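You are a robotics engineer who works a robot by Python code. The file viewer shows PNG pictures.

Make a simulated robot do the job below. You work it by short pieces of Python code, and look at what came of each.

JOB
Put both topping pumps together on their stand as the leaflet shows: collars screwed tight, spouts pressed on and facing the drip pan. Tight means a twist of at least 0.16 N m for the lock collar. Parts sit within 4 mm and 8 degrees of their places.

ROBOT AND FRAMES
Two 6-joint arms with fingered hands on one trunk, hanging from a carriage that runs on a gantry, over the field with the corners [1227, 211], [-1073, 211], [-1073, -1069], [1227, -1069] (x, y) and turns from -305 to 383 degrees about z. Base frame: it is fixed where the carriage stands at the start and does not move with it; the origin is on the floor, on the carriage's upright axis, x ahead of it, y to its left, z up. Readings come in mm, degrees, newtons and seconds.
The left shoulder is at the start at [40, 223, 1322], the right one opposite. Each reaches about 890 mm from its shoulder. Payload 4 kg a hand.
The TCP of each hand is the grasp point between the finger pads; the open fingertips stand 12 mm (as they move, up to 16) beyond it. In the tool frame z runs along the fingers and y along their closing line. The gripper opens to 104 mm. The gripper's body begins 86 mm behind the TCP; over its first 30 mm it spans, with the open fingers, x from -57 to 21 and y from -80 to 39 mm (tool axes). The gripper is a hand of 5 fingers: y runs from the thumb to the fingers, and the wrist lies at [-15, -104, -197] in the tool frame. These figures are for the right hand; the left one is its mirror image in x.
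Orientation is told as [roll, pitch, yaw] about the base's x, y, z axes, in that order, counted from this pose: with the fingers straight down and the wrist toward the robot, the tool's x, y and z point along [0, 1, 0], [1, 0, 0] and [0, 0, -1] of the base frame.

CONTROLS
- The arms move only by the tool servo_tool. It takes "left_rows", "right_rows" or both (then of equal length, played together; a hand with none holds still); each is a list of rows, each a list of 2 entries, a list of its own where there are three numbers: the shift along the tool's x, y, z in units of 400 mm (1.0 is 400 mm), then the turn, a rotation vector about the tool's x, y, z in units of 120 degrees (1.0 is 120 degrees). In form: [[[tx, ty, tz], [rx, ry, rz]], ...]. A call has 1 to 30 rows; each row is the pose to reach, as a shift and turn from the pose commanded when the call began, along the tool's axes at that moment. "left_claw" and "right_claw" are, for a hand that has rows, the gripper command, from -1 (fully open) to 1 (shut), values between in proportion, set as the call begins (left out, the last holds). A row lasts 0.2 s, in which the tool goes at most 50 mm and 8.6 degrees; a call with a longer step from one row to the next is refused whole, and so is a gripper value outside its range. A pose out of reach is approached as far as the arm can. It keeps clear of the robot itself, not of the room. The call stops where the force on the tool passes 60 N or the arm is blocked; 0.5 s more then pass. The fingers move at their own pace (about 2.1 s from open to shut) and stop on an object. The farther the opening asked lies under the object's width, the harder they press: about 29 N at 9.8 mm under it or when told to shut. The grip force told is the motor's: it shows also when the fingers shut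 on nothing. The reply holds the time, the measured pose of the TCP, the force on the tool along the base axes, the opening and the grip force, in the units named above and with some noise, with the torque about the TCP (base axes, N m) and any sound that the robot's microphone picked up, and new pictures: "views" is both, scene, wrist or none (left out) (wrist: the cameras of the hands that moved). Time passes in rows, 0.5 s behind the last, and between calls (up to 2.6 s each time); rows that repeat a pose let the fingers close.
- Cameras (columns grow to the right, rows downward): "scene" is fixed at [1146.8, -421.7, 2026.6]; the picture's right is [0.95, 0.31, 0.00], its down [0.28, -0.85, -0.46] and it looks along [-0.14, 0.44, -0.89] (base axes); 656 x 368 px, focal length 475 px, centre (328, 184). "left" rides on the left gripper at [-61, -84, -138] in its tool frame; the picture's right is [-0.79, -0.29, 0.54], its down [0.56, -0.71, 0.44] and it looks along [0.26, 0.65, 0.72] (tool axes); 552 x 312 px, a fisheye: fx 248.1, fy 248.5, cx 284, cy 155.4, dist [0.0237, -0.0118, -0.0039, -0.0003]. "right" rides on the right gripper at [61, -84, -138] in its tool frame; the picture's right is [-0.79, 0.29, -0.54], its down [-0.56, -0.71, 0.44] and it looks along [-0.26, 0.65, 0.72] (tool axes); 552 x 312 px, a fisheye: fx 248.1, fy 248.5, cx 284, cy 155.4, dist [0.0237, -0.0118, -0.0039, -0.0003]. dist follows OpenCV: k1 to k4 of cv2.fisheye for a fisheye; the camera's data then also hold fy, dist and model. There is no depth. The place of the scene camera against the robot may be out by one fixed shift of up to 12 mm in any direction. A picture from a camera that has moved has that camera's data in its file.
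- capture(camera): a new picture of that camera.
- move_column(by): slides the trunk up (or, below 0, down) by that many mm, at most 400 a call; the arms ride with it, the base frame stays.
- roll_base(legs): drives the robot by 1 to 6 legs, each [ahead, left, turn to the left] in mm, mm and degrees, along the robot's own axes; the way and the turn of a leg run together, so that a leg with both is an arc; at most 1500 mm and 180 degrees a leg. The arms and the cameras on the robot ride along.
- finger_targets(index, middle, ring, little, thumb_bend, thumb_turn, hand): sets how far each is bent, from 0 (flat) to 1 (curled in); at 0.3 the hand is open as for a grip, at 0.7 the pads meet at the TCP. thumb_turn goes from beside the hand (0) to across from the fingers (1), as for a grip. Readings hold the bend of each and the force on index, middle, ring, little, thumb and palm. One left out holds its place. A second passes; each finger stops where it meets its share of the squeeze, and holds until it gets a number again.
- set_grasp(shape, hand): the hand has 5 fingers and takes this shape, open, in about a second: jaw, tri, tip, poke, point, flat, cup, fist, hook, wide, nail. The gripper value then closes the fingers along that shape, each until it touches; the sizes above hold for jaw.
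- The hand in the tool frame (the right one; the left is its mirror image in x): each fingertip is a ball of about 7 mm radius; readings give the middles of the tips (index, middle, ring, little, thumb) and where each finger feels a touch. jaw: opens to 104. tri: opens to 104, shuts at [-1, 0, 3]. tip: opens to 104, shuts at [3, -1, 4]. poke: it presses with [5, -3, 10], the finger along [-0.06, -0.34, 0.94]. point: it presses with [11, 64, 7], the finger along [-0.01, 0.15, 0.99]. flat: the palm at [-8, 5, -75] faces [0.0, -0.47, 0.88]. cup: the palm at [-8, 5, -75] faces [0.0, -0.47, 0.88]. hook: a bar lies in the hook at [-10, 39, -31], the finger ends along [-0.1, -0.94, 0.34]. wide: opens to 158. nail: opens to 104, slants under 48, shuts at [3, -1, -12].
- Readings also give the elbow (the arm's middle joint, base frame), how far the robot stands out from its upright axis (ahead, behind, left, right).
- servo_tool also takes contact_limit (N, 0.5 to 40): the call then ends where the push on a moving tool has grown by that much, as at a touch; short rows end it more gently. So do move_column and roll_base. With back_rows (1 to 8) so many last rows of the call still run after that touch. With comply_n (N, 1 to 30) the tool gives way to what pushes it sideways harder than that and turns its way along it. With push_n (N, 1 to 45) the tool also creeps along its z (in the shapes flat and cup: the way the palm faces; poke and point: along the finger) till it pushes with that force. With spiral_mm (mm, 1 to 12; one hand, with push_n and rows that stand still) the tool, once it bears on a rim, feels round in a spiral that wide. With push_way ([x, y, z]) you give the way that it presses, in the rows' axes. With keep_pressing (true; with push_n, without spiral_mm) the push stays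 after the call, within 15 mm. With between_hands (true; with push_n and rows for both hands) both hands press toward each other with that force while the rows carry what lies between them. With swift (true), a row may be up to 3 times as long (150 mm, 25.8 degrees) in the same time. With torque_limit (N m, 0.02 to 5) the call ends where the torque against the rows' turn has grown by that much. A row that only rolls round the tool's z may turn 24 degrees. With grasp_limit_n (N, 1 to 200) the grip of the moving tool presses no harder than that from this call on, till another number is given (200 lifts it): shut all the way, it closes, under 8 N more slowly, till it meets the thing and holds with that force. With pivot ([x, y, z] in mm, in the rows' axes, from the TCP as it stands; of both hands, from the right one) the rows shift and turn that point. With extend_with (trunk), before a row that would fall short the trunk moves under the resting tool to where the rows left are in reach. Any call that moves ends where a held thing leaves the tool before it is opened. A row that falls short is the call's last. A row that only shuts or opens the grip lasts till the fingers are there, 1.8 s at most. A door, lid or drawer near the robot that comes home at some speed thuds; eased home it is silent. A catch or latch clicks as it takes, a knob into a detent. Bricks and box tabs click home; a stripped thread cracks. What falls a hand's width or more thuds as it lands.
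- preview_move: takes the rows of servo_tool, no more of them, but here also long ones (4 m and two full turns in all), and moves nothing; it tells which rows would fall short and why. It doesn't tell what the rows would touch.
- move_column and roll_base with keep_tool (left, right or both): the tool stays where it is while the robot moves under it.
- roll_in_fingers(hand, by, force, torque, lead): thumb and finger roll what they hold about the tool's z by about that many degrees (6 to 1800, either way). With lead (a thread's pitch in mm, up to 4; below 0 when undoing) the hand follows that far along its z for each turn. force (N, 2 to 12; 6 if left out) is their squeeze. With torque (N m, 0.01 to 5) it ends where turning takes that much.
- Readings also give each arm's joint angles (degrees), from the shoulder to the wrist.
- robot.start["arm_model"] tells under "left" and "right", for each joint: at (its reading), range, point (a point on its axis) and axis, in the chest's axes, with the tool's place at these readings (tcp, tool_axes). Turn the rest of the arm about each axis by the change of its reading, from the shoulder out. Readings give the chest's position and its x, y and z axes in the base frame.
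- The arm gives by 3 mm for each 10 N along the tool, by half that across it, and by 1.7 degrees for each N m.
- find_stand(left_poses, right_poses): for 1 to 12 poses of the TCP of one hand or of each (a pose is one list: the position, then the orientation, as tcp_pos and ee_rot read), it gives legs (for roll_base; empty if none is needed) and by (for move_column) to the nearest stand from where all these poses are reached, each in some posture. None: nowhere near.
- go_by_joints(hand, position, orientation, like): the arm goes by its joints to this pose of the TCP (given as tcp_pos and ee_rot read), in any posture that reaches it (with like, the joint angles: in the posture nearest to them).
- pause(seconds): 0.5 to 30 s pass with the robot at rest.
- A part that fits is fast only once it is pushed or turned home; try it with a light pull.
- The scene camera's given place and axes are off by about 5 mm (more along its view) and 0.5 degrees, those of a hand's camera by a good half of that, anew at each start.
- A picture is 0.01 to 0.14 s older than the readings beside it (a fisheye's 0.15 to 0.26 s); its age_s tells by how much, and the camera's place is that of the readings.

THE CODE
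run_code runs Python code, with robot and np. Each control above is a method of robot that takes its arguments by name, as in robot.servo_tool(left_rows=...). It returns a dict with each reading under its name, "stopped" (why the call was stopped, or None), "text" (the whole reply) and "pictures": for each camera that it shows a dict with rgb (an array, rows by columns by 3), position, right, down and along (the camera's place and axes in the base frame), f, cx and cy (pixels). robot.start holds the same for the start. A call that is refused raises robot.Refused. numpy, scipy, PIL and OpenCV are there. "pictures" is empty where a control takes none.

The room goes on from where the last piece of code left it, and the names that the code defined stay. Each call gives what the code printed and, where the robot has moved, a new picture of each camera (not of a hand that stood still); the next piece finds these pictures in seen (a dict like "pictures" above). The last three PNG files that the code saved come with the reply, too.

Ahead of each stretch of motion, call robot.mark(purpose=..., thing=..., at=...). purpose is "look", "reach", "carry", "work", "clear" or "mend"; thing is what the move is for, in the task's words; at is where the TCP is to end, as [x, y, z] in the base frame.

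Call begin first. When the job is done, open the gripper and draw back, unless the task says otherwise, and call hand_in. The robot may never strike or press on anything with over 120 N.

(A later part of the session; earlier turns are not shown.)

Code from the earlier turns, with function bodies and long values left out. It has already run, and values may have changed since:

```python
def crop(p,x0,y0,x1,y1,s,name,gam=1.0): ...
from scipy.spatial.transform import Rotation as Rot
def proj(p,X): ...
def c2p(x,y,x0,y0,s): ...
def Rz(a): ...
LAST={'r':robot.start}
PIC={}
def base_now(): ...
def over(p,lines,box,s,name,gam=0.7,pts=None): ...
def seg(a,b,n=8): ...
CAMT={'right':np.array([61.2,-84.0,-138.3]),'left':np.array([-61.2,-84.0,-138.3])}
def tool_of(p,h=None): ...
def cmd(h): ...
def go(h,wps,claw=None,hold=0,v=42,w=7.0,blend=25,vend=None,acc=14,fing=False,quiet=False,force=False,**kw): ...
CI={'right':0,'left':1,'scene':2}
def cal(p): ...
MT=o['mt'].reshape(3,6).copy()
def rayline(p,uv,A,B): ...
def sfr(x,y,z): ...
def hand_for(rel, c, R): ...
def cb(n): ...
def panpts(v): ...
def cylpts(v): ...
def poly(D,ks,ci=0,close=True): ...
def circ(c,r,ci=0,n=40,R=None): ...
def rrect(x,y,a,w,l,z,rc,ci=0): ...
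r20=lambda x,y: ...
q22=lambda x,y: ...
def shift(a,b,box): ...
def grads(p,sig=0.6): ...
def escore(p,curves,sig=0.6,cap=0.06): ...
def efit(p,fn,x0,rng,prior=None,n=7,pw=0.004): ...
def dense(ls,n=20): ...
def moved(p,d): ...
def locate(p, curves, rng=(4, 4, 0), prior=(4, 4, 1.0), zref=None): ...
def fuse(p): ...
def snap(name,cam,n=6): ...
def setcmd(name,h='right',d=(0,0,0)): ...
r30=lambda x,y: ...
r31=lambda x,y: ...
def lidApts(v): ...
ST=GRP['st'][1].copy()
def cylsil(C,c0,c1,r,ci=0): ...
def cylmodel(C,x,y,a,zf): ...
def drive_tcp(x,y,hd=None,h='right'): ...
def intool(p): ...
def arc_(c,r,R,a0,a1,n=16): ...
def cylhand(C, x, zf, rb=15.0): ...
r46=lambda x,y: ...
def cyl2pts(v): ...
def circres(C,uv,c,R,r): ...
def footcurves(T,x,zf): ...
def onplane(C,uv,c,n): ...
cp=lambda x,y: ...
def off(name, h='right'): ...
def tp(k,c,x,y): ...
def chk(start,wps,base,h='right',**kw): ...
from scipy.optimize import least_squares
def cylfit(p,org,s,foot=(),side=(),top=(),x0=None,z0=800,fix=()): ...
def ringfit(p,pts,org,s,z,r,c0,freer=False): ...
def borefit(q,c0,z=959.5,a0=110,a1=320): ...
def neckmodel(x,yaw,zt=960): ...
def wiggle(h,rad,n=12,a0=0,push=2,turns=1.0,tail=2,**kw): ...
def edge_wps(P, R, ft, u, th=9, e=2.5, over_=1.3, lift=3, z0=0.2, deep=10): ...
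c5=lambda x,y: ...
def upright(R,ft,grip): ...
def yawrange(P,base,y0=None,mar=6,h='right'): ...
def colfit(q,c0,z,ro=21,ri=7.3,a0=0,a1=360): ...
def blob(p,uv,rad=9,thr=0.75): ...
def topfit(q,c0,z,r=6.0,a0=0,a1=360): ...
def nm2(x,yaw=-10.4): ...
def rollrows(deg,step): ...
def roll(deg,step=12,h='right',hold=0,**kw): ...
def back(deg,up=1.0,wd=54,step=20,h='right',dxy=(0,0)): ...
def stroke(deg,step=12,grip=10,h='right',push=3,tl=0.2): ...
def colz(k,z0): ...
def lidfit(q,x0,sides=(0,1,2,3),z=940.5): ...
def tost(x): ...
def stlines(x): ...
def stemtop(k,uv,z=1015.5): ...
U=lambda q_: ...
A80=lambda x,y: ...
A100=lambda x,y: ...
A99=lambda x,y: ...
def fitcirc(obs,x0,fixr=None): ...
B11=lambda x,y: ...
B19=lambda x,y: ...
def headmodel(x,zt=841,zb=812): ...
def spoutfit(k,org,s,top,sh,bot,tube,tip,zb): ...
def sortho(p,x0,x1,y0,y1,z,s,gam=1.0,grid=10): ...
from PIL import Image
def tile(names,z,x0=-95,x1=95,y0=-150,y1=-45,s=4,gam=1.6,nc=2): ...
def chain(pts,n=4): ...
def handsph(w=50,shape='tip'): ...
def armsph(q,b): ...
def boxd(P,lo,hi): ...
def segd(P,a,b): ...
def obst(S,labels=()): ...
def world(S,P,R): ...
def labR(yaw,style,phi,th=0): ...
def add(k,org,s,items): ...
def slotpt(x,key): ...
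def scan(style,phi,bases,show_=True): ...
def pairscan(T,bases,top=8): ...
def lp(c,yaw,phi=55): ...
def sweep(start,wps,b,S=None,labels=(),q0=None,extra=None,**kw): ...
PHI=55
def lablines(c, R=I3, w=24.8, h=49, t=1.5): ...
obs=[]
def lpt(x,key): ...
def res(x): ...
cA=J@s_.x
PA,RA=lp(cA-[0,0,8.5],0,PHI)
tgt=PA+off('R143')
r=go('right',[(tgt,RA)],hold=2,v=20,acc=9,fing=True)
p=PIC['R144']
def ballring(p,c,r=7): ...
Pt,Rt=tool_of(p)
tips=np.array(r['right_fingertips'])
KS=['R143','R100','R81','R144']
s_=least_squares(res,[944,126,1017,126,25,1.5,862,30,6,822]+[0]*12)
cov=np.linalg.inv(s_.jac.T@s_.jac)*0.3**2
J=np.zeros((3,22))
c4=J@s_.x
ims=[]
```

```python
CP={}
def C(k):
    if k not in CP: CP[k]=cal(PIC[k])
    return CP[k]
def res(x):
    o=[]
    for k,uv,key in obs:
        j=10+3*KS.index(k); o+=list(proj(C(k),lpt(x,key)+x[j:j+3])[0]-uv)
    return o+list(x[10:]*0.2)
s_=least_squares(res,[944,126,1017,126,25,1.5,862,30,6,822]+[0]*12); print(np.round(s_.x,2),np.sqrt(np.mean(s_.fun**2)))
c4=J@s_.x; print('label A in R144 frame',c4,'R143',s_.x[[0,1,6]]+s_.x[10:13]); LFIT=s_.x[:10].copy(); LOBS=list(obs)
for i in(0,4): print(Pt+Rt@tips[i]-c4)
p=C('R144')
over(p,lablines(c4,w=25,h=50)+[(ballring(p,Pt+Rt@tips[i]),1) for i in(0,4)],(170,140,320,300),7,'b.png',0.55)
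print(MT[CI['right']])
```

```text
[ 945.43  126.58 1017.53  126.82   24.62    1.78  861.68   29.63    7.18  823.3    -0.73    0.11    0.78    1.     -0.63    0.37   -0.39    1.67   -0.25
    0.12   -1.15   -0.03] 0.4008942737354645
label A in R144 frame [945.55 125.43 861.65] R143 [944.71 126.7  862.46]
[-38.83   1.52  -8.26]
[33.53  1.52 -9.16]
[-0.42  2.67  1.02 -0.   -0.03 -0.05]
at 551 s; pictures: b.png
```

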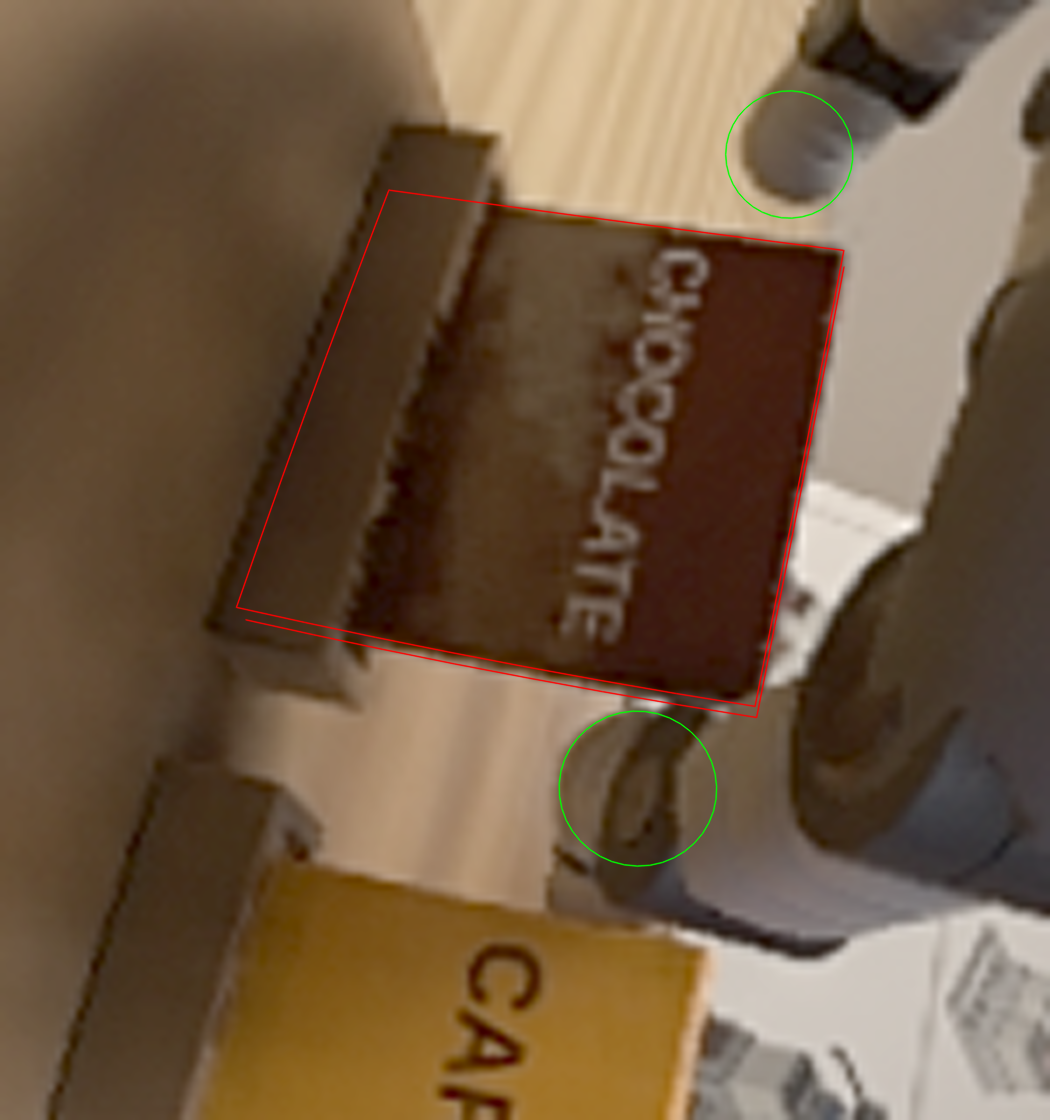

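```python
P,R=cmd('right')
r=go('right',[(P+[2.4,-0.9,0],R)],quiet=True)
r=go('right',[],claw=1,hold=3,grasp_limit_n=9,fing=True)
snap('R145','right'); p=C('R145'); Pt,Rt=tool_of(PIC['R145']); tips=np.array(r['right_fingertips'])
over(p,lablines(c4,w=24.7,h=50)+[(ballring(p,Pt+Rt@tips[i]),1) for i in(0,4)],(170,140,320,300),7,'b.png',0.55)
```

```text
t=553.9 stop=None base=[624.0, -412.4, 90.2] chest z=1323
 right p=[944.6, 125.6, 859.1] rot=[-54.6, -7.0, 176.6] F=[-0.1, 0.3, -0.3] T=[-0.01, 0.02, 0.01] w=42.8 g=8.8 q=[-1.7, 30.6, 0.0, 96.8, 83.1, -46.0, -120.3]
  tips=[[7.8, 27.2, 3.8], [-10.1, -2.9, -56.3], [-26.4, -7.5, -63.9], [-41.7, -9.4, -68.7], [-1.1, -32.7, 2.7]] ff=[8.8, 0.1, 0.0, 0.0, 8.1, 0.0] bend=[0.55, 0.99, 1.0, 1.0, 0.52, 1.0]
  >> left_mean force: [0.16, -0.06, 0.03] | right_mean force: [-0.41, -0.14, 0.16] | right_touch: [[6.3, 22.7, 3.4], -, -, -, [-0.6, -27.2, 2.5]] | right joints allow a turn about the tool's z of: [60.0, -80.0]
  now right [943.92 124.91 860.48] [-54.59  -7.04 176.66] cmd [944.21 124.53 859.05]
at 554 s; pictures: scene, right, b.png
```

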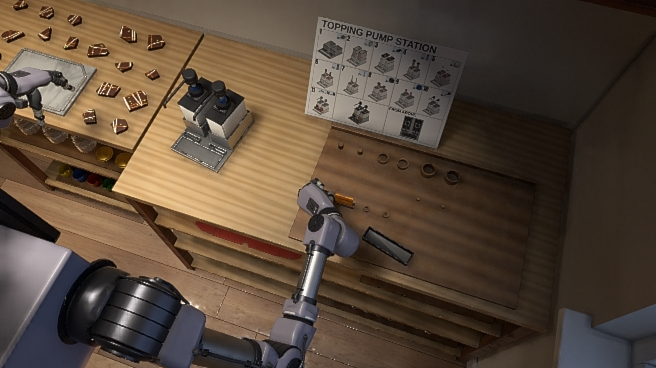

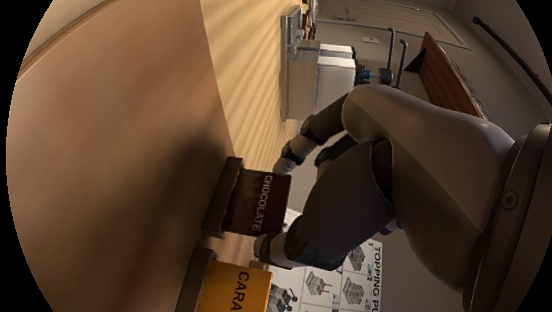

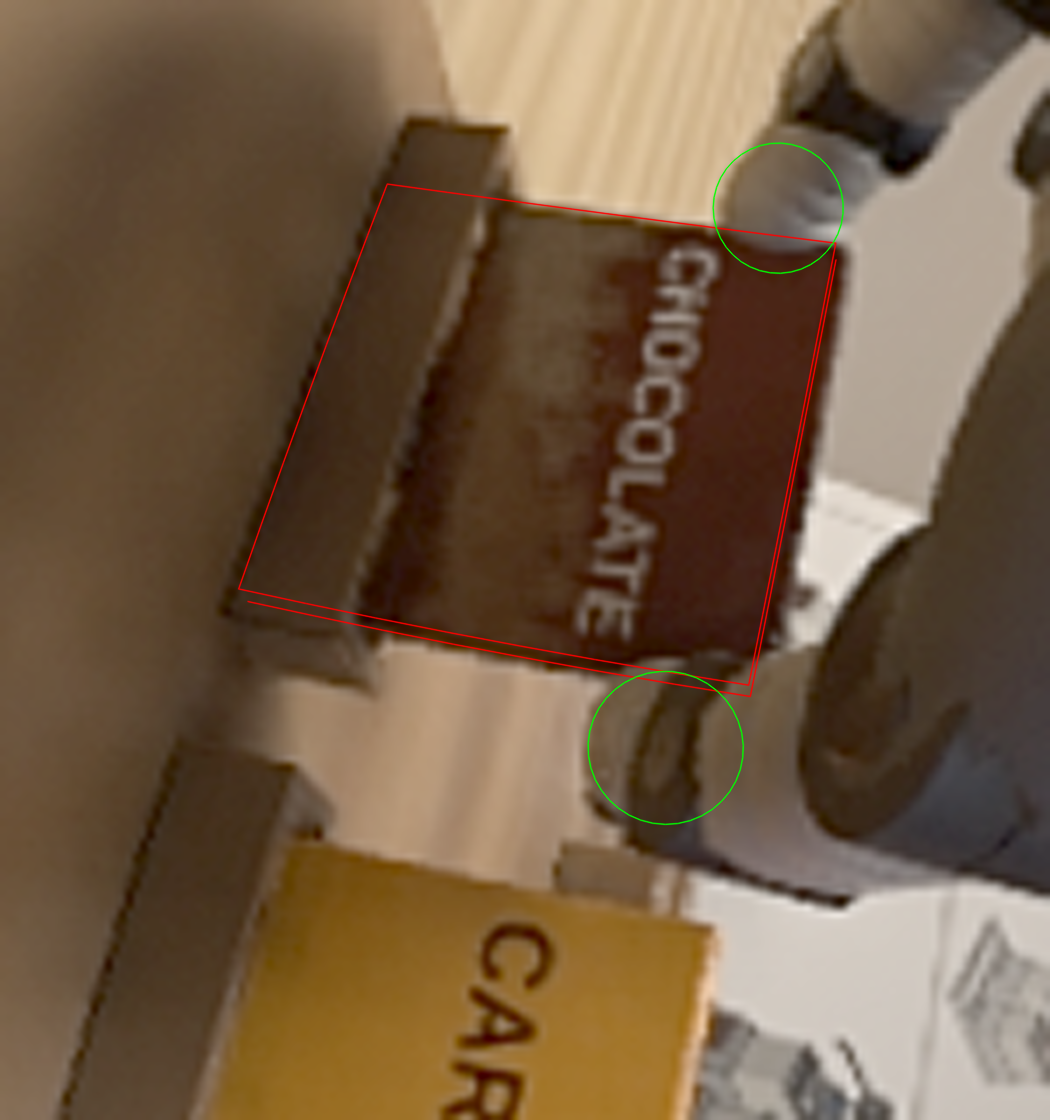

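```python
PS,RS=lp(sfr(-46,-79,857),ST[2],PHI)
robot.mark(purpose='carry',thing='chocolate label',at=[float(v) for v in PS])
P,R=cmd('right')
r=go('right',[(P+[0,0,34],R)],hold=1,v=14,acc=6,fing=True)
snap('R146','right'); p=C('R146')
crop(p,170,140,320,300,7,'a.png',0.55)
```

```text
t=555.4 stop=None base=[624.0, -412.4, 90.2] chest z=1323
 right p=[944.5, 125.2, 891.5] rot=[-54.6, -7.0, 176.6] F=[-0.4, 0.0, 0.1] T=[0.02, -0.01, -0.03] w=43.7 g=8.5 q=[-2.6, 33.3, 0.0, 102.6, 80.9, -45.8, -113.3]
  tips=[[8.0, 25.7, 3.8], [-9.9, -1.8, -58.0], [-27.2, -5.4, -64.5], [-42.8, -7.9, -70.8], [-1.1, -32.7, 2.7]] ff=[8.5, 0.0, 0.1, 0.0, 8.5, 0.0] bend=[0.55, 1.0, 1.0, 1.0, 0.53, 1.0]
  >> right_touch: [[6.8, 21.7, 4.3], -, -, -, [0.0, -27.1, 3.1]] | right joints allow a turn about the tool's z of: [60.0, -90.0]
  now right [944.56 125.86 893.49] [-54.47  -6.92 176.72] cmd [944.21 124.53 893.05]
at 555 s; pictures: scene, right, a.png
```

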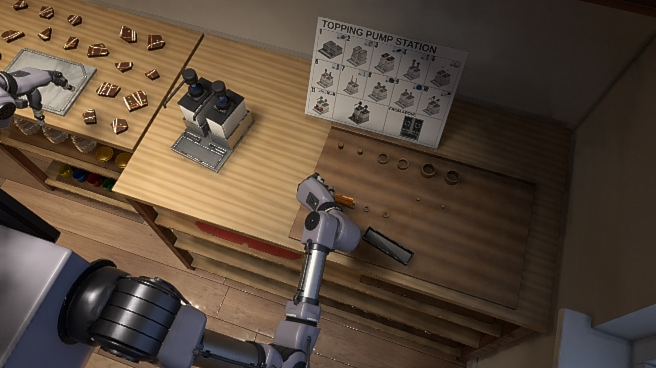

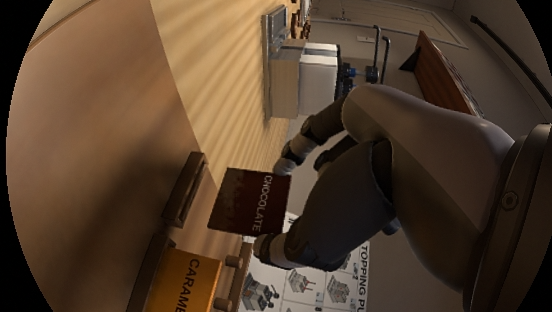

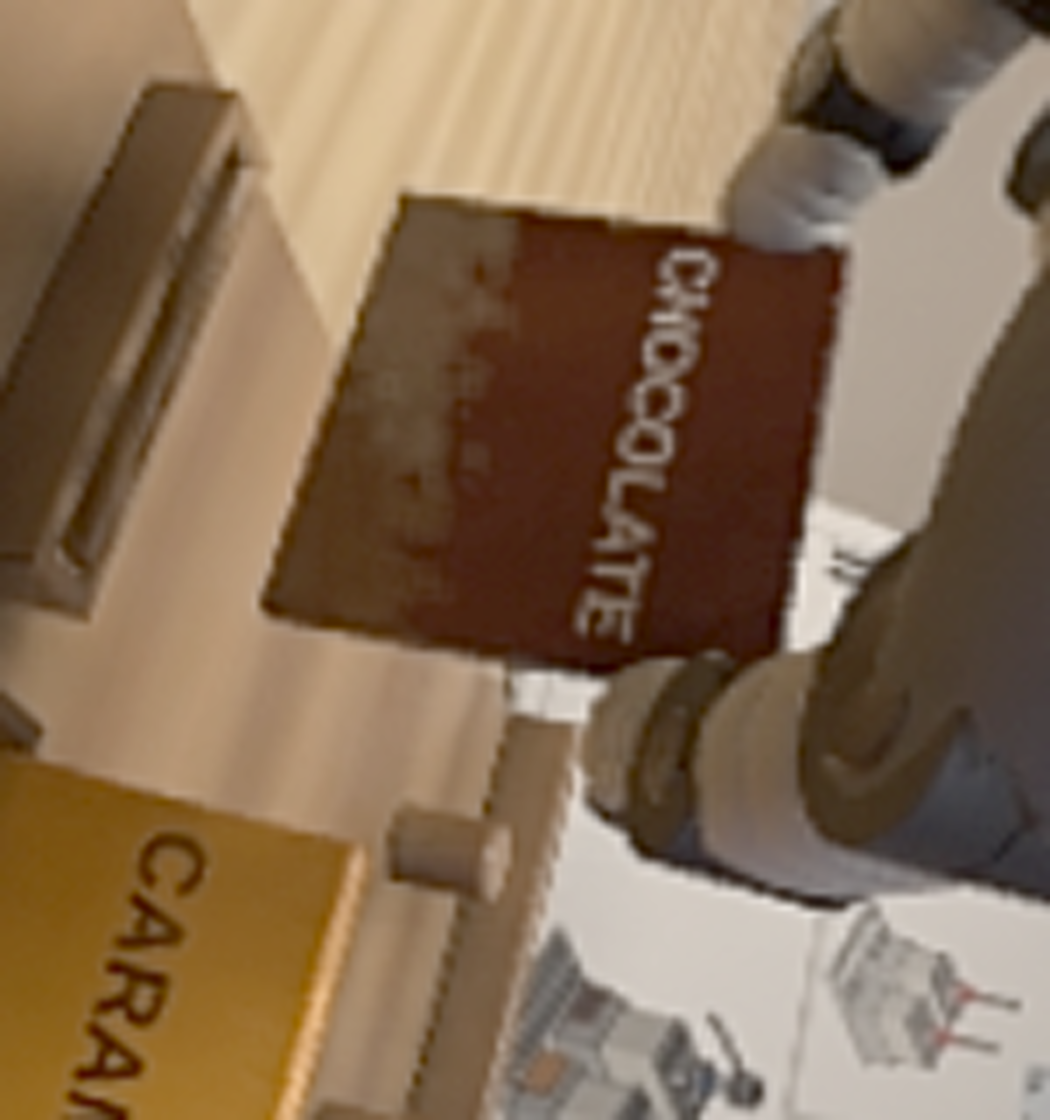

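```python
LW,LH,LT=24.75,50,1.6
def labfit(k,org,s,corners,edges,touch,R0=None):
    Ct=intool(PIC[k]); U=lambda q_:c2p(q_[0],q_[1],org[0],org[1],s)
    R0=RA.T if R0 is None else R0; tm=np.mean(touch,0); c0=tm+R0@[0,0,8.5]
    def pose(x): return c0+R0@x[:3],R0@Rot.from_rotvec(np.radians(x[3:6])).as_matrix()
    def res(x):
        c,R=pose(x); V=lambda e,f,b:c+R@[e*LW,f*LT,-b*(LH+x[6])]
        o=[]
        for uv,key in corners: o+=list(proj(Ct,V(*key))[0]-U(uv))
        for uv,ka,kb in edges: o+=[1.4*rayline(Ct,U(uv),V(*ka),V(*kb))]
        for t in touch: o+=[0.25*((np.array(t)-c)@R[:,1])]
        return o+[0.1*x[3],0.1*x[4],0.1*x[5],0.2*x[6]]
    s_=least_squares(res,np.zeros(7)); print(k,np.round(s_.x,2),'rms %.2f'%np.sqrt(np.mean(s_.fun**2)),np.sqrt(np.diag(np.linalg.inv(s_.jac.T@s_.jac)))*0.3)
    c,R=pose(s_.x); return (c+R@[0,0,-(LH+s_.x[6])],R)   # bottom centre
TOUCH=[(6.5,22.2,3.8),(-0.3,-27.1,2.8)]
RELA=labfit('R146',(170,140),7,[((403,192),(-1,-1,1)),((262,603),(1,-1,1)),((272,618),(1,1,1)),((849,250),(-1,-1,0))],
   [((783,640),(-1,1,0),(1,1,0)),((600,675),(1,1,0),(1,1,1)),((700,229),(-1,-1,0),(-1,-1,1))],TOUCH)
print(RELA)
t=sfr(-36,-116,0); r=drive_tcp(t[0],t[1],90)
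snap('R147','right'); crop(PIC['R147'],0,0,552,312,2,'a.png',0.6); print(tost(LAST['r']['right_tcp_pos']))
```

```text
R146 [-0.56  0.12 -0.17 -0.37 -0.78  0.01 -0.69] rms 0.14 [0.33 0.67 0.17 0.84 0.36 0.75 0.4 ]
(array([36.39, -7.61, 26.63]), array([[-0.15, -0.57, -0.81],
       [-0.99,  0.06,  0.14],
       [-0.03,  0.82, -0.57]]))
t=558.1 stop=None base=[198.4, -384.7, 90.2] chest z=1322
 right p=[519.9, 151.1, 893.4] rot=[-54.6, -6.9, 176.6] F=[0.3, 0.4, -0.3] T=[0.0, 0.02, 0.02] w=43.9 g=8.8 q=[-2.5, 33.3, 0.0, 102.5, 80.8, -45.8, -113.4]
  >> right_touch: [[6.3, 22.1, 4.2], -, -, -, [1.3, -28.4, 3.8]]
[ -38.01 -115.46    0.  ]
at 558 s; pictures: scene, right, left, a.png
```

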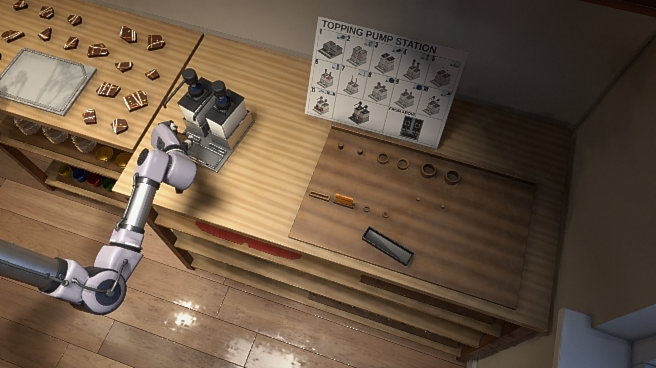

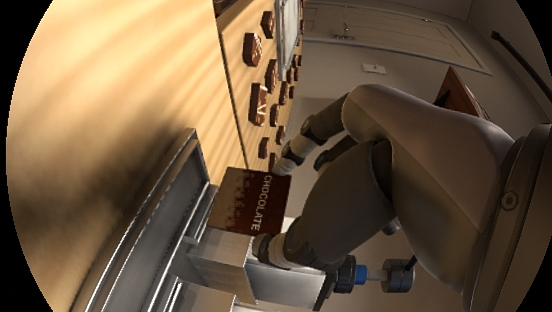

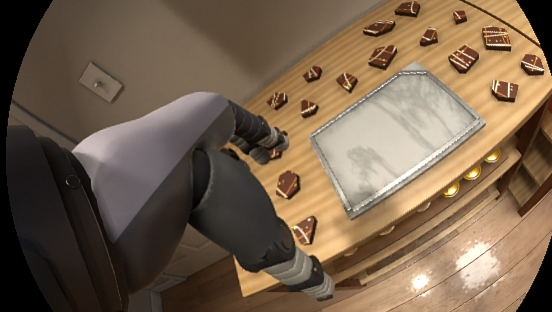

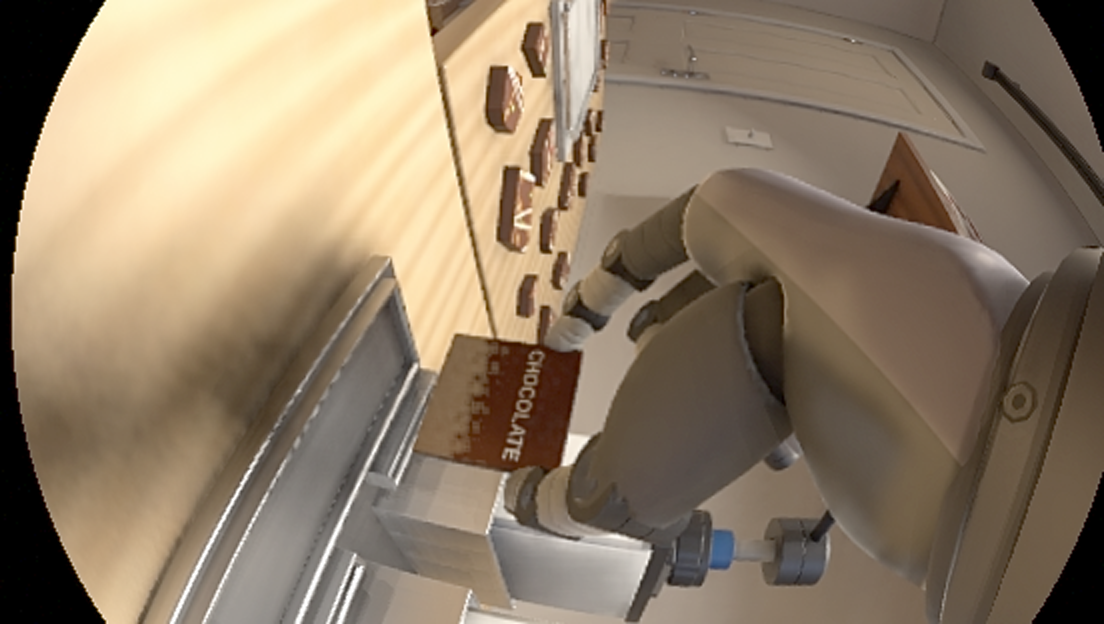

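```python
obs=[]
add('R8',(130,138),14,[((245,838),(-1,1,-1,'it')),((345,925),(-1,1,1,'it')),((735,148),(-1,-1,-1,'it')),((808,222),(-1,-1,1,'it')),((205,848),(-1,1,-1,'ot')),((357,965),(-1,1,1,'ot')),((148,865),(-1,1,-1,'ob')),((288,985),(-1,1,1,'ob')),((712,265),(-1,-1,1,'ib'))])
add('R8',(75,228),14,[((630,152),(1,-1,-1,'it')),((757,235),(1,-1,1,'it')),((190,1015),(1,1,-1,'it')),((315,1090),(1,1,1,'it')),((152,1035),(1,1,-1,'ot')),((328,1138),(1,1,1,'ot')),((125,955),(1,1,-1,'ob')),((278,1008),(1,1,1,'ib'))])
add('R14',(150,120),14,[((445,402),(-1,1,-1,'ot')),((540,490),(-1,1,1,'ot')),((398,452),(-1,1,-1,'ob')),((492,535),(-1,1,1,'ob')),((205,735),(1,-1,-1,'it')),((283,790),(1,-1,1,'it')),((240,820),(1,-1,1,'ib'))])
KS=['R8','R14']
def res(x):
    o=[]
    for k,uv,key in obs:
        j=8+3*KS.index(k); o+=list(proj(C(k),sfr(*(slotpt(x,key)+x[j:j+3])))[0]-uv)
    return o+list(x[8:]*0.25)+[(x[0]-46)*0.6]
s_=least_squares(res,[46,-77,27,3.5,2,824,814,2.5,0,0,0,0,0,0]); print(s_.x,np.sqrt(np.mean(s_.fun**2)))
SL=s_.x[:8].copy()
def slotlines(x,s,d=(0,0,0)):
    V=lambda e,f,k:sfr(*(slotpt(x,(s,e,f,k))+np.array(d)))
    L=[]
    for k,ci in(('it',0),('ot',1)):
        c=[V(-1,-1,k),V(1,-1,k),V(1,1,k),V(-1,1,k)]; L+=[(seg(c[i],c[(i+1)%4]),ci) for i in range(4)]
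    L+=[(seg(V(-1,-1,'ob'),V(1,-1,'ob')),1),(seg(V(1,-1,'ob'),V(1,1,'ob')),1)]+[(seg(V(e,f,'ob'),V(e,f,'ot')),1) for e,f in((-1,-1),(1,-1),(1,1))]
    return L
def welllines(d=(0,0,0)):
    L=[]; d=np.array(d); V=lambda x,y,z:sfr(*(np.array([x,y,z])+d))
    for cx in(-46,46):
        L+=[(seg(V(cx-33.5,-59.4,866.8),V(cx+33.5,-59.4,866.8)),2),(seg(V(cx+33.5,-59.4,866.8),V(cx+33.5,-59.4,816)),2),(seg(V(cx-33.5,-59.4,866.8),V(cx-33.5,-59.4,816)),2),(seg(V(cx-33.5,-59.4,816),V(cx+33.5,-59.4,816)),2),(seg(V(cx+33.5,-59.4,866.8),V(cx+33.5,59.4,866.8)),2)]
    return L
p=C('R147'); box=(140,120,270,312)
crop(p,*box,7,'a.png',0.8)
over(p,slotlines(SL,-1)+slotlines(SL,1)+welllines(),box,7,'b.png',0.8)
```

```text
[ 46.01 -77.58  26.87   3.71   1.78 826.89 814.82   3.06  -0.08  -0.35   0.24   0.1    0.35  -0.24] 0.3629214287159768
at 558 s; pictures: a.png, b.png
```

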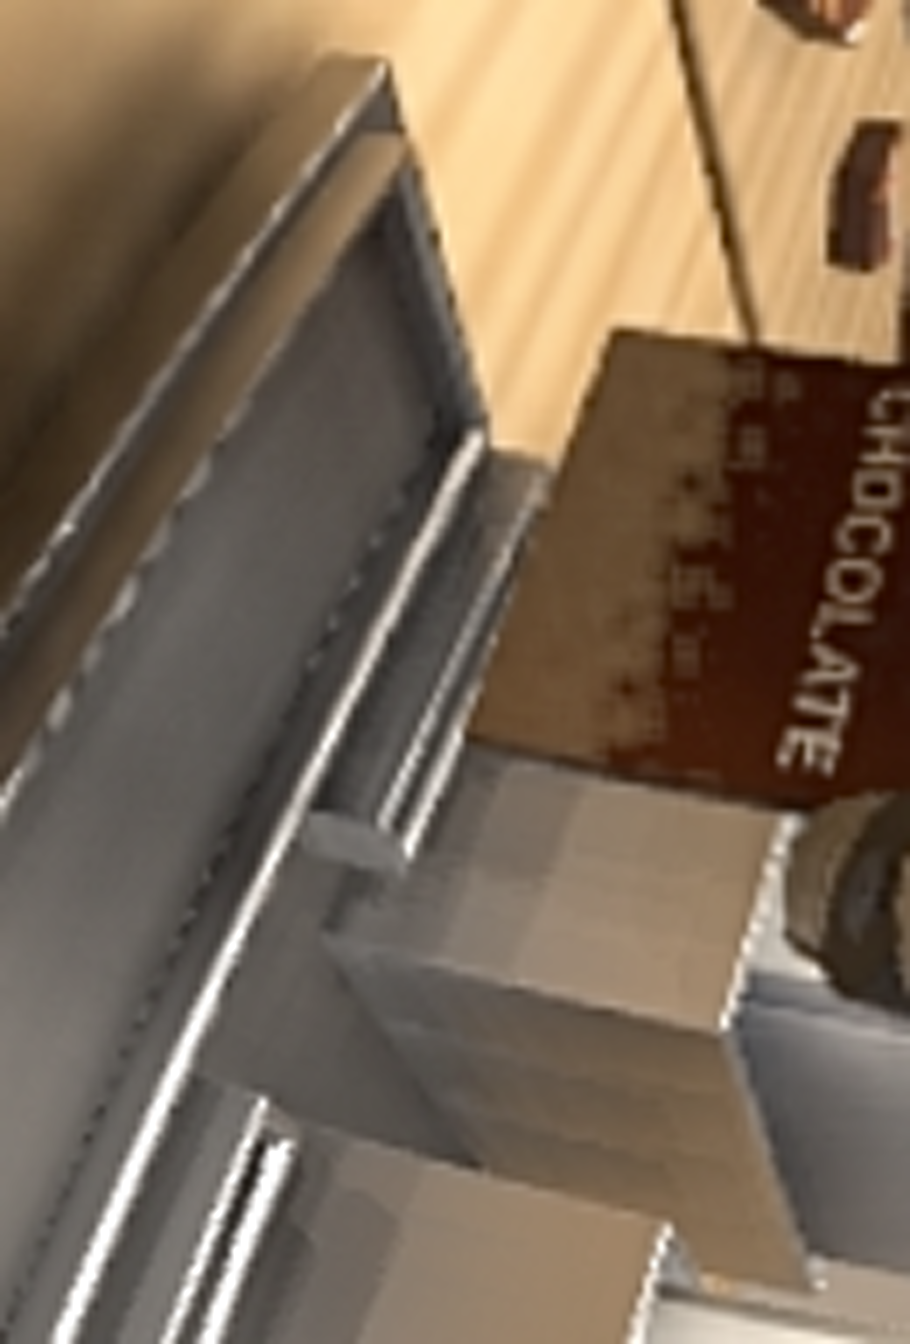

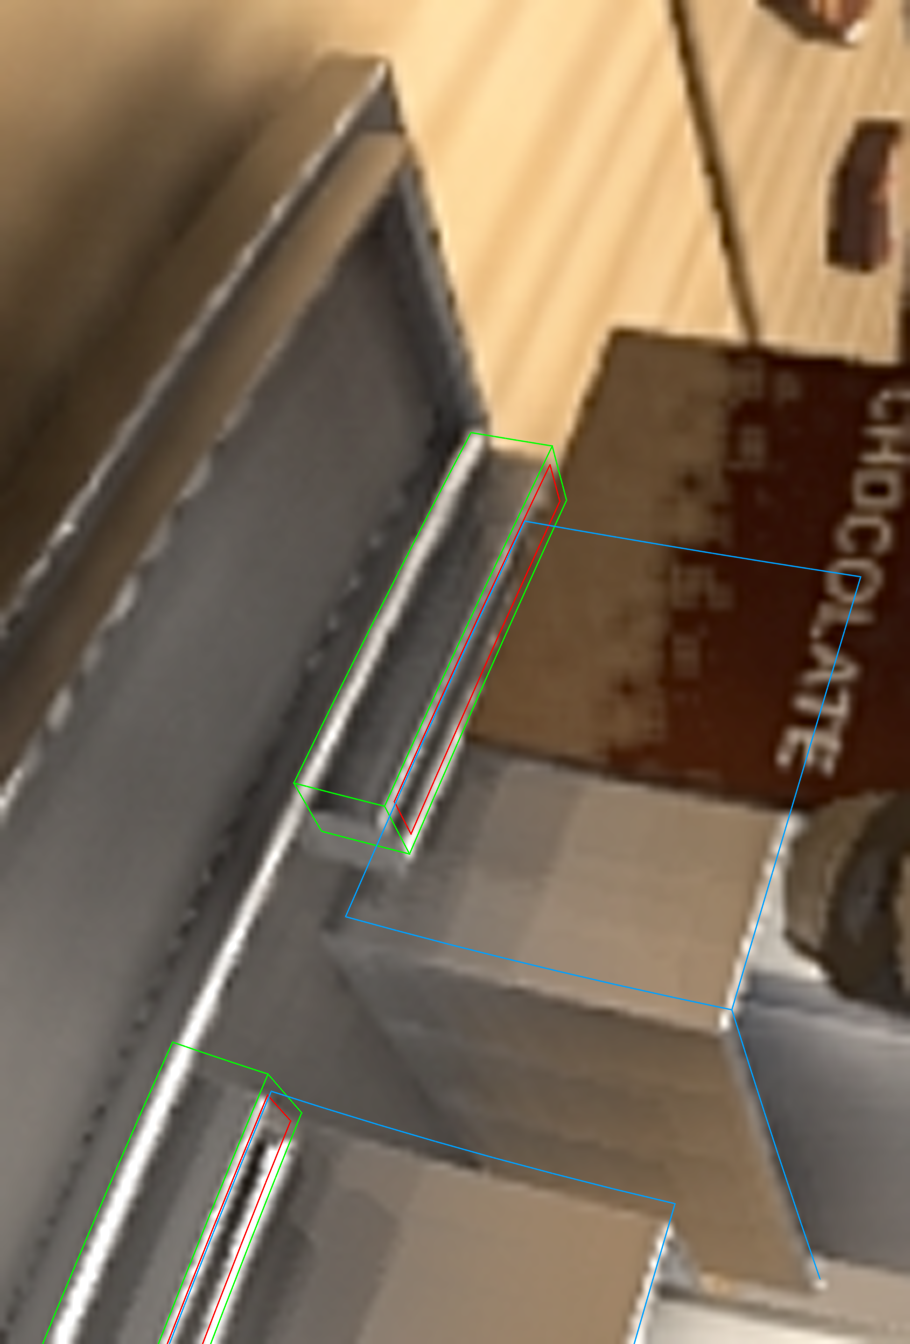

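```python
add('R147',(140,120),7,[((550,463),(-1,-1,-1,'ot')),((379,824),(-1,1,-1,'ot')),((404,871),(-1,1,1,'ot')),((262,1095),(1,-1,-1,'ot')),
  ((724,1032),(-1,1,-1,'wt')),((815,1292),(-1,1,1,'wt')),((668,1222),(1,-1,-1,'wt')),((322,938),(-1,1,-1,'wb')),((387,62),(-1,0,0,'pl')),((408,135),(-1,0,-1,'ro')),((488,425),(-1,0,1,'ro')),((357,130),(-1,0,-1,'rb'))])
add('R8',(40,90),5,[((495,58),(-1,0,0,'pl')),((483,100),(-1,0,-1,'ri')),((660,278),(-1,0,1,'ri')),((193,998),(1,0,1,'ri')),((740,657),(-1,1,-1,'wt')),((947,297),(-1,-1,-1,'wt')),((597,657),(-1,1,-1,'wb')),((795,350),(-1,-1,-1,'wb')),((673,275),(-1,0,1,'ro')),((198,1020),(1,0,1,'ro'))])
add('R14',(150,120),14,[((565,678),(-1,1,-1,'wb')),((650,690),(1,-1,-1,'wt'))])
def spt(x,key):
    s,e,f,kind=key
    if kind in('it','ot','ob','ib'): return slotpt(x,key)
    wl,ww,wz,px,py,rl,rw,ry,rz,rt=x[8:18]; zb=x[6]
    if kind in('wt','wb'): return np.array([s*x[0]+e*wl,f*ww,wz if kind=='wt' else zb])
    if kind=='pl': return np.array([s*px,py,zb])
    t=0 if kind=='ri' else rt
    return np.array([s*(rl+t),ry+f*(rw+t),zb if kind=='rb' else rz])
X0=[46,-77.6,26.9,3.7,1.8,827,814,3,33.5,59.4,866.8,83.4,-138.7,71,21,-111,820,2]
def sfit(KS,pw=0.25):
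    def res(x):
        o=[]
        for k,uv,key in obs:
            if k not in KS: continue
            j=18+4*KS.index(k); v=spt(x,key); v=Rz(x[j+3])@(v-[0,-78,0])+[0,-78,0]
            o+=list(proj(C(k),sfr(*(v+x[j:j+3])))[0]-uv)
        return o+list(x[18:]*np.tile([pw,pw,pw,1.5],len(KS)))+[(x[0]-46)*1.5,(x[9]-59.4)*0.5]
    s_=least_squares(res,X0+[0]*(4*len(KS)),loss='soft_l1',f_scale=0.6); x=s_.x
    print(np.round(x[:18],2),'rms %.2f'%np.sqrt(np.mean(s_.fun**2))); cov=np.linalg.inv(s_.jac.T@s_.jac)*0.4**2
    out={}
    for i,k in enumerate(KS):
        j=18+4*i; J=np.zeros((3,len(x))); J[0,j]=1; J[1,[1,j+1]]=1; J[2,[5,j+2]]=1
        print(k,'shift',np.round(x[j:j+4],2),'slot y,z',np.round((J@x)[1:],2),'sd',np.round(np.sqrt(np.diag(J@cov@J.T)),2)); out[k]=x[j:j+4]
    return x[:18],out
SX,SD=sfit(['R8','R14','R147'])
over(p,slotlines(SX,-1,SD['R147'][:3])+slotlines(SX,1,SD['R147'][:3]),box,7,'b.png',0.8); print(off('R147'))
```

```text
[  46.08  -77.95   26.96    3.65    1.8   827.15  813.87    3.23   33.97   59.24  866.44   82.84 -138.72   71.65   21.94 -112.09  820.07    2.06] rms 0.49
R8 shift [-0.33  0.16  0.05  0.02] slot y,z [-77.78 827.2 ] sd [0.18 0.23 0.93]
R14 shift [-0.11  0.54 -0.45 -0.01] slot y,z [-77.4 826.7] sd [0.84 0.22 1.62]
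R147 shift [ 2.9  -0.56  0.39  0.19] slot y,z [-78.51 827.54] sd [0.37 0.89 0.47]
[-0.57  0.1  -0.53]
at 558 s; pictures: b.png
```

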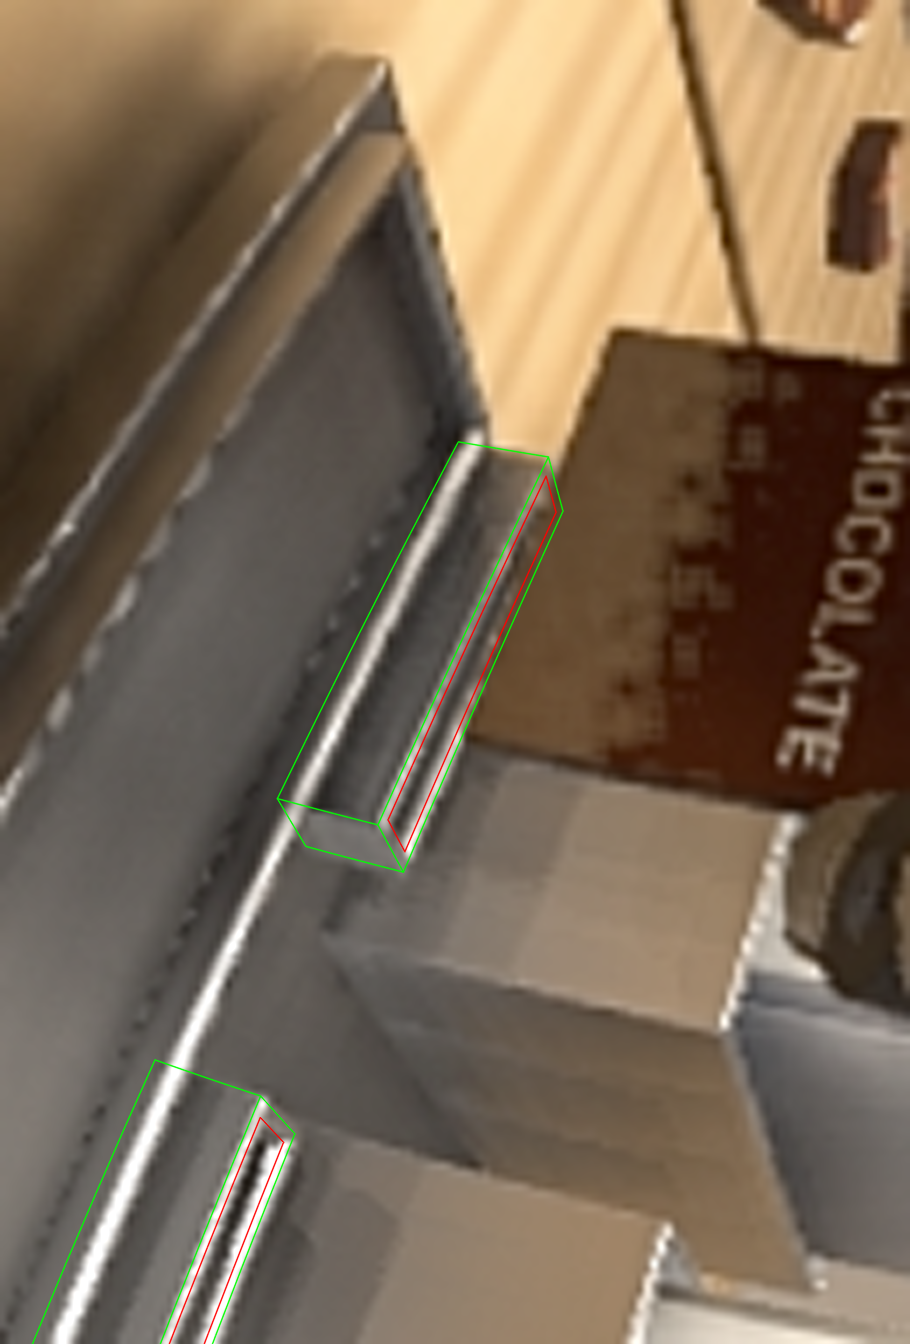

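```python
d=SD['R147']; cS=sfr(-SX[0]+d[0],SX[1]+d[1],SX[5]+d[2]); RL=Rz(ST[2]+0.1)
Ph,Rh=hand_for(RELA,cS+[0,0,4],RL); Ph=Ph+off('R147')
wps=[(Ph+[0,0,8]+RL@[0,-4,0],Rh),(Ph,Rh)]
sweep(cmd('right'),wps,base_now(),handsph(50))
r=go('right',wps,hold=2,v=22,acc=9,blend=6,fing=True)
snap('R148','right'); p=C('R148'); Pt,Rt=tool_of(PIC['R148']); print(off('R148'))
def heldlines(k,rel):
    Pt,Rt=tool_of(PIC[k]); R=Rt@rel[1]; c=Pt+Rt@rel[0]+R@[0,0,49.3]
    return [(l,3) for l in lablines(c,R,LW,49.3,LT)]
box=(170,140,300,312)
crop(p,*box,7,'a.png',0.8)
over(p,slotlines(SX,-1,d[:3])+slotlines(SX,1,d[:3])+heldlines('R148',RELA),box,7,'b.png',0.8)
```

```text
rows 4 err 0.0 mar 42 step 6 -2..2 24..33 98..102 67..80 -46..-42 -113..-106 {'curled-spout': 28, 'index-jar': 13, 'thumb-jar': 13, 'curled-jar': 21, 'palm-spout': 28}
t=559.6 stop=None base=[197.9, -384.7, 90.2] chest z=1321
 right p=[517.4, 186.6, 875.9] rot=[-55.2, -8.1, 166.6] F=[0.0, 0.2, 0.9] T=[-0.02, 0.0, 0.02] w=43.9 g=8.9 q=[1.4, 24.2, 0.0, 97.8, 67.3, -41.0, -107.1]
  tips=[[8.0, 25.7, 3.8], [-9.9, -1.8, -58.0], [-26.8, -3.7, -65.3], [-42.9, -7.5, -70.5], [0.2, -33.0, 2.6]] ff=[8.5, 0.0, 0.1, 0.0, 8.4, 0.0] bend=[0.55, 1.0, 1.0, 1.0, 0.53, 1.0]
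  >> left_mean force: [0.05, 0.36, -0.1] | right_mean force: [0.11, 0.29, -0.47] | right_touch: [[6.6, 22.5, 3.5], -, -, -, [0.6, -27.9, 3.2]] | right joints allow a turn about the tool's z of: [220.0, -100.0]
  now right [518.17 187.17 876.01] [-55.16  -8.15 166.8 ] cmd [519.01 187.86 876.72]
[1.22 0.98 0.76]
at 560 s; pictures: scene, right, a.png, b.png
```

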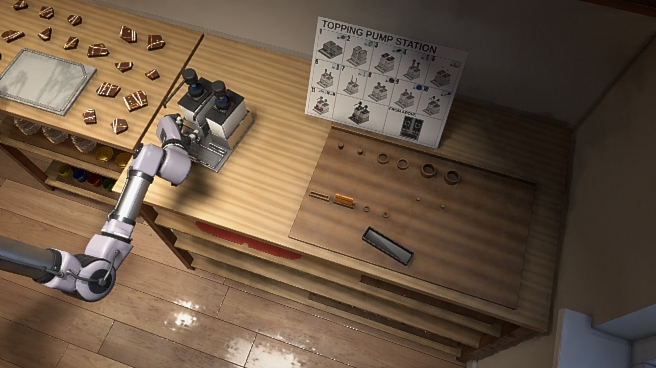

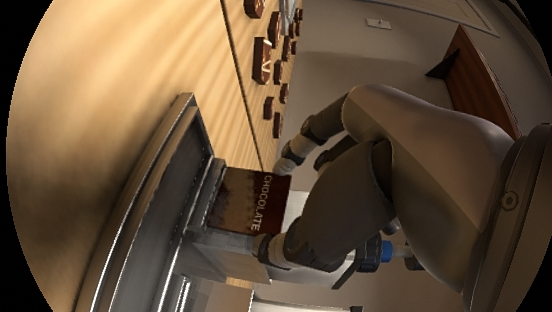

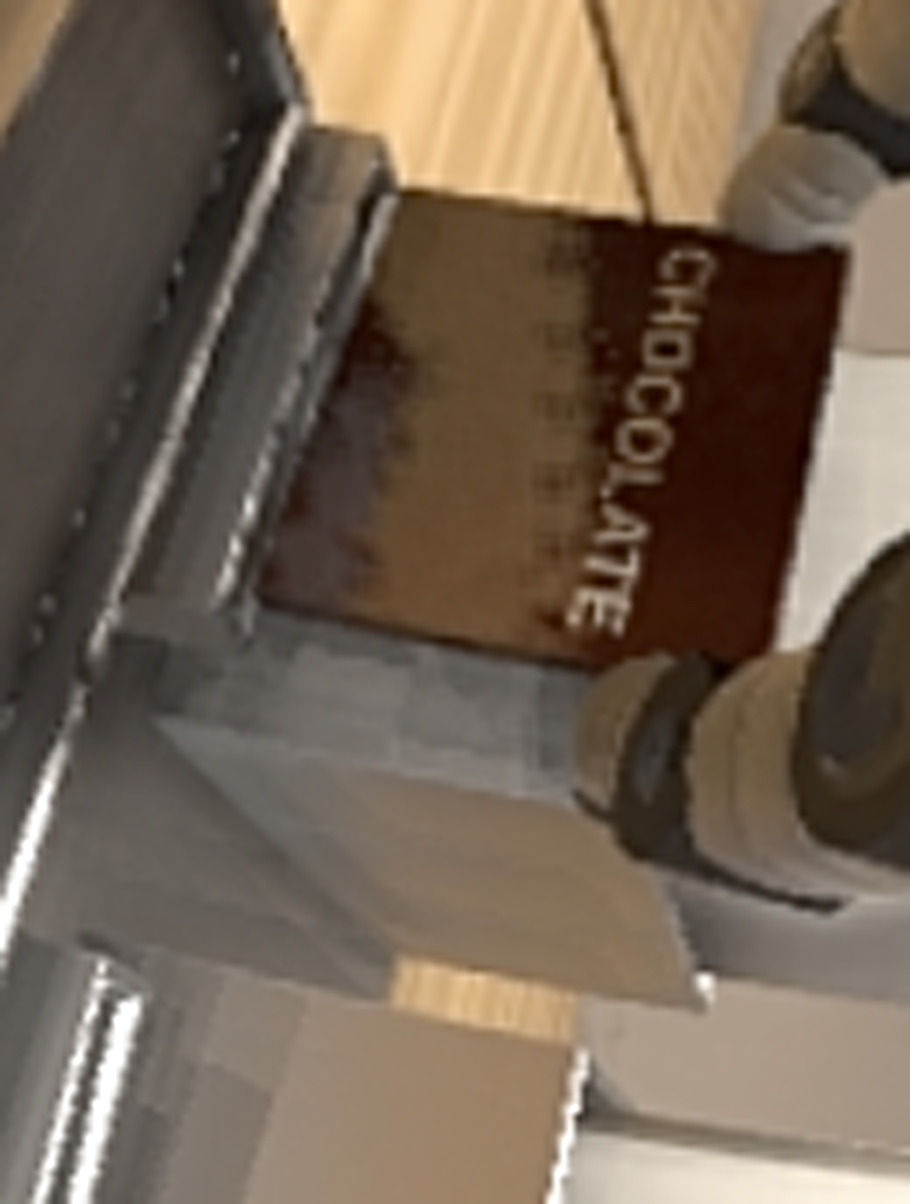

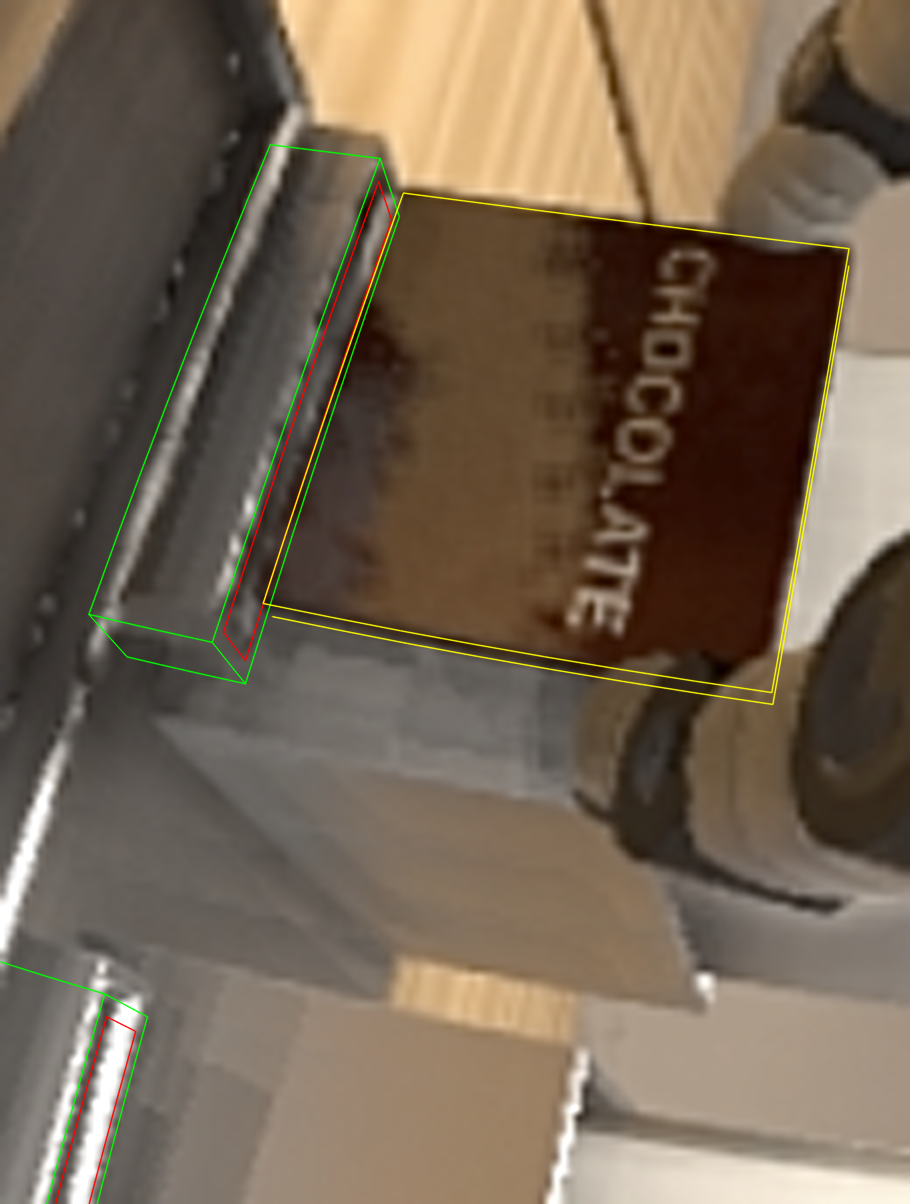

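```python
crop(p,160,80,240,180,10,'a.png',0.8)
crop(p,160,200,240,312,10,'b.png',0.6)
```

```text
at 560 s; pictures: a.png, b.png
```

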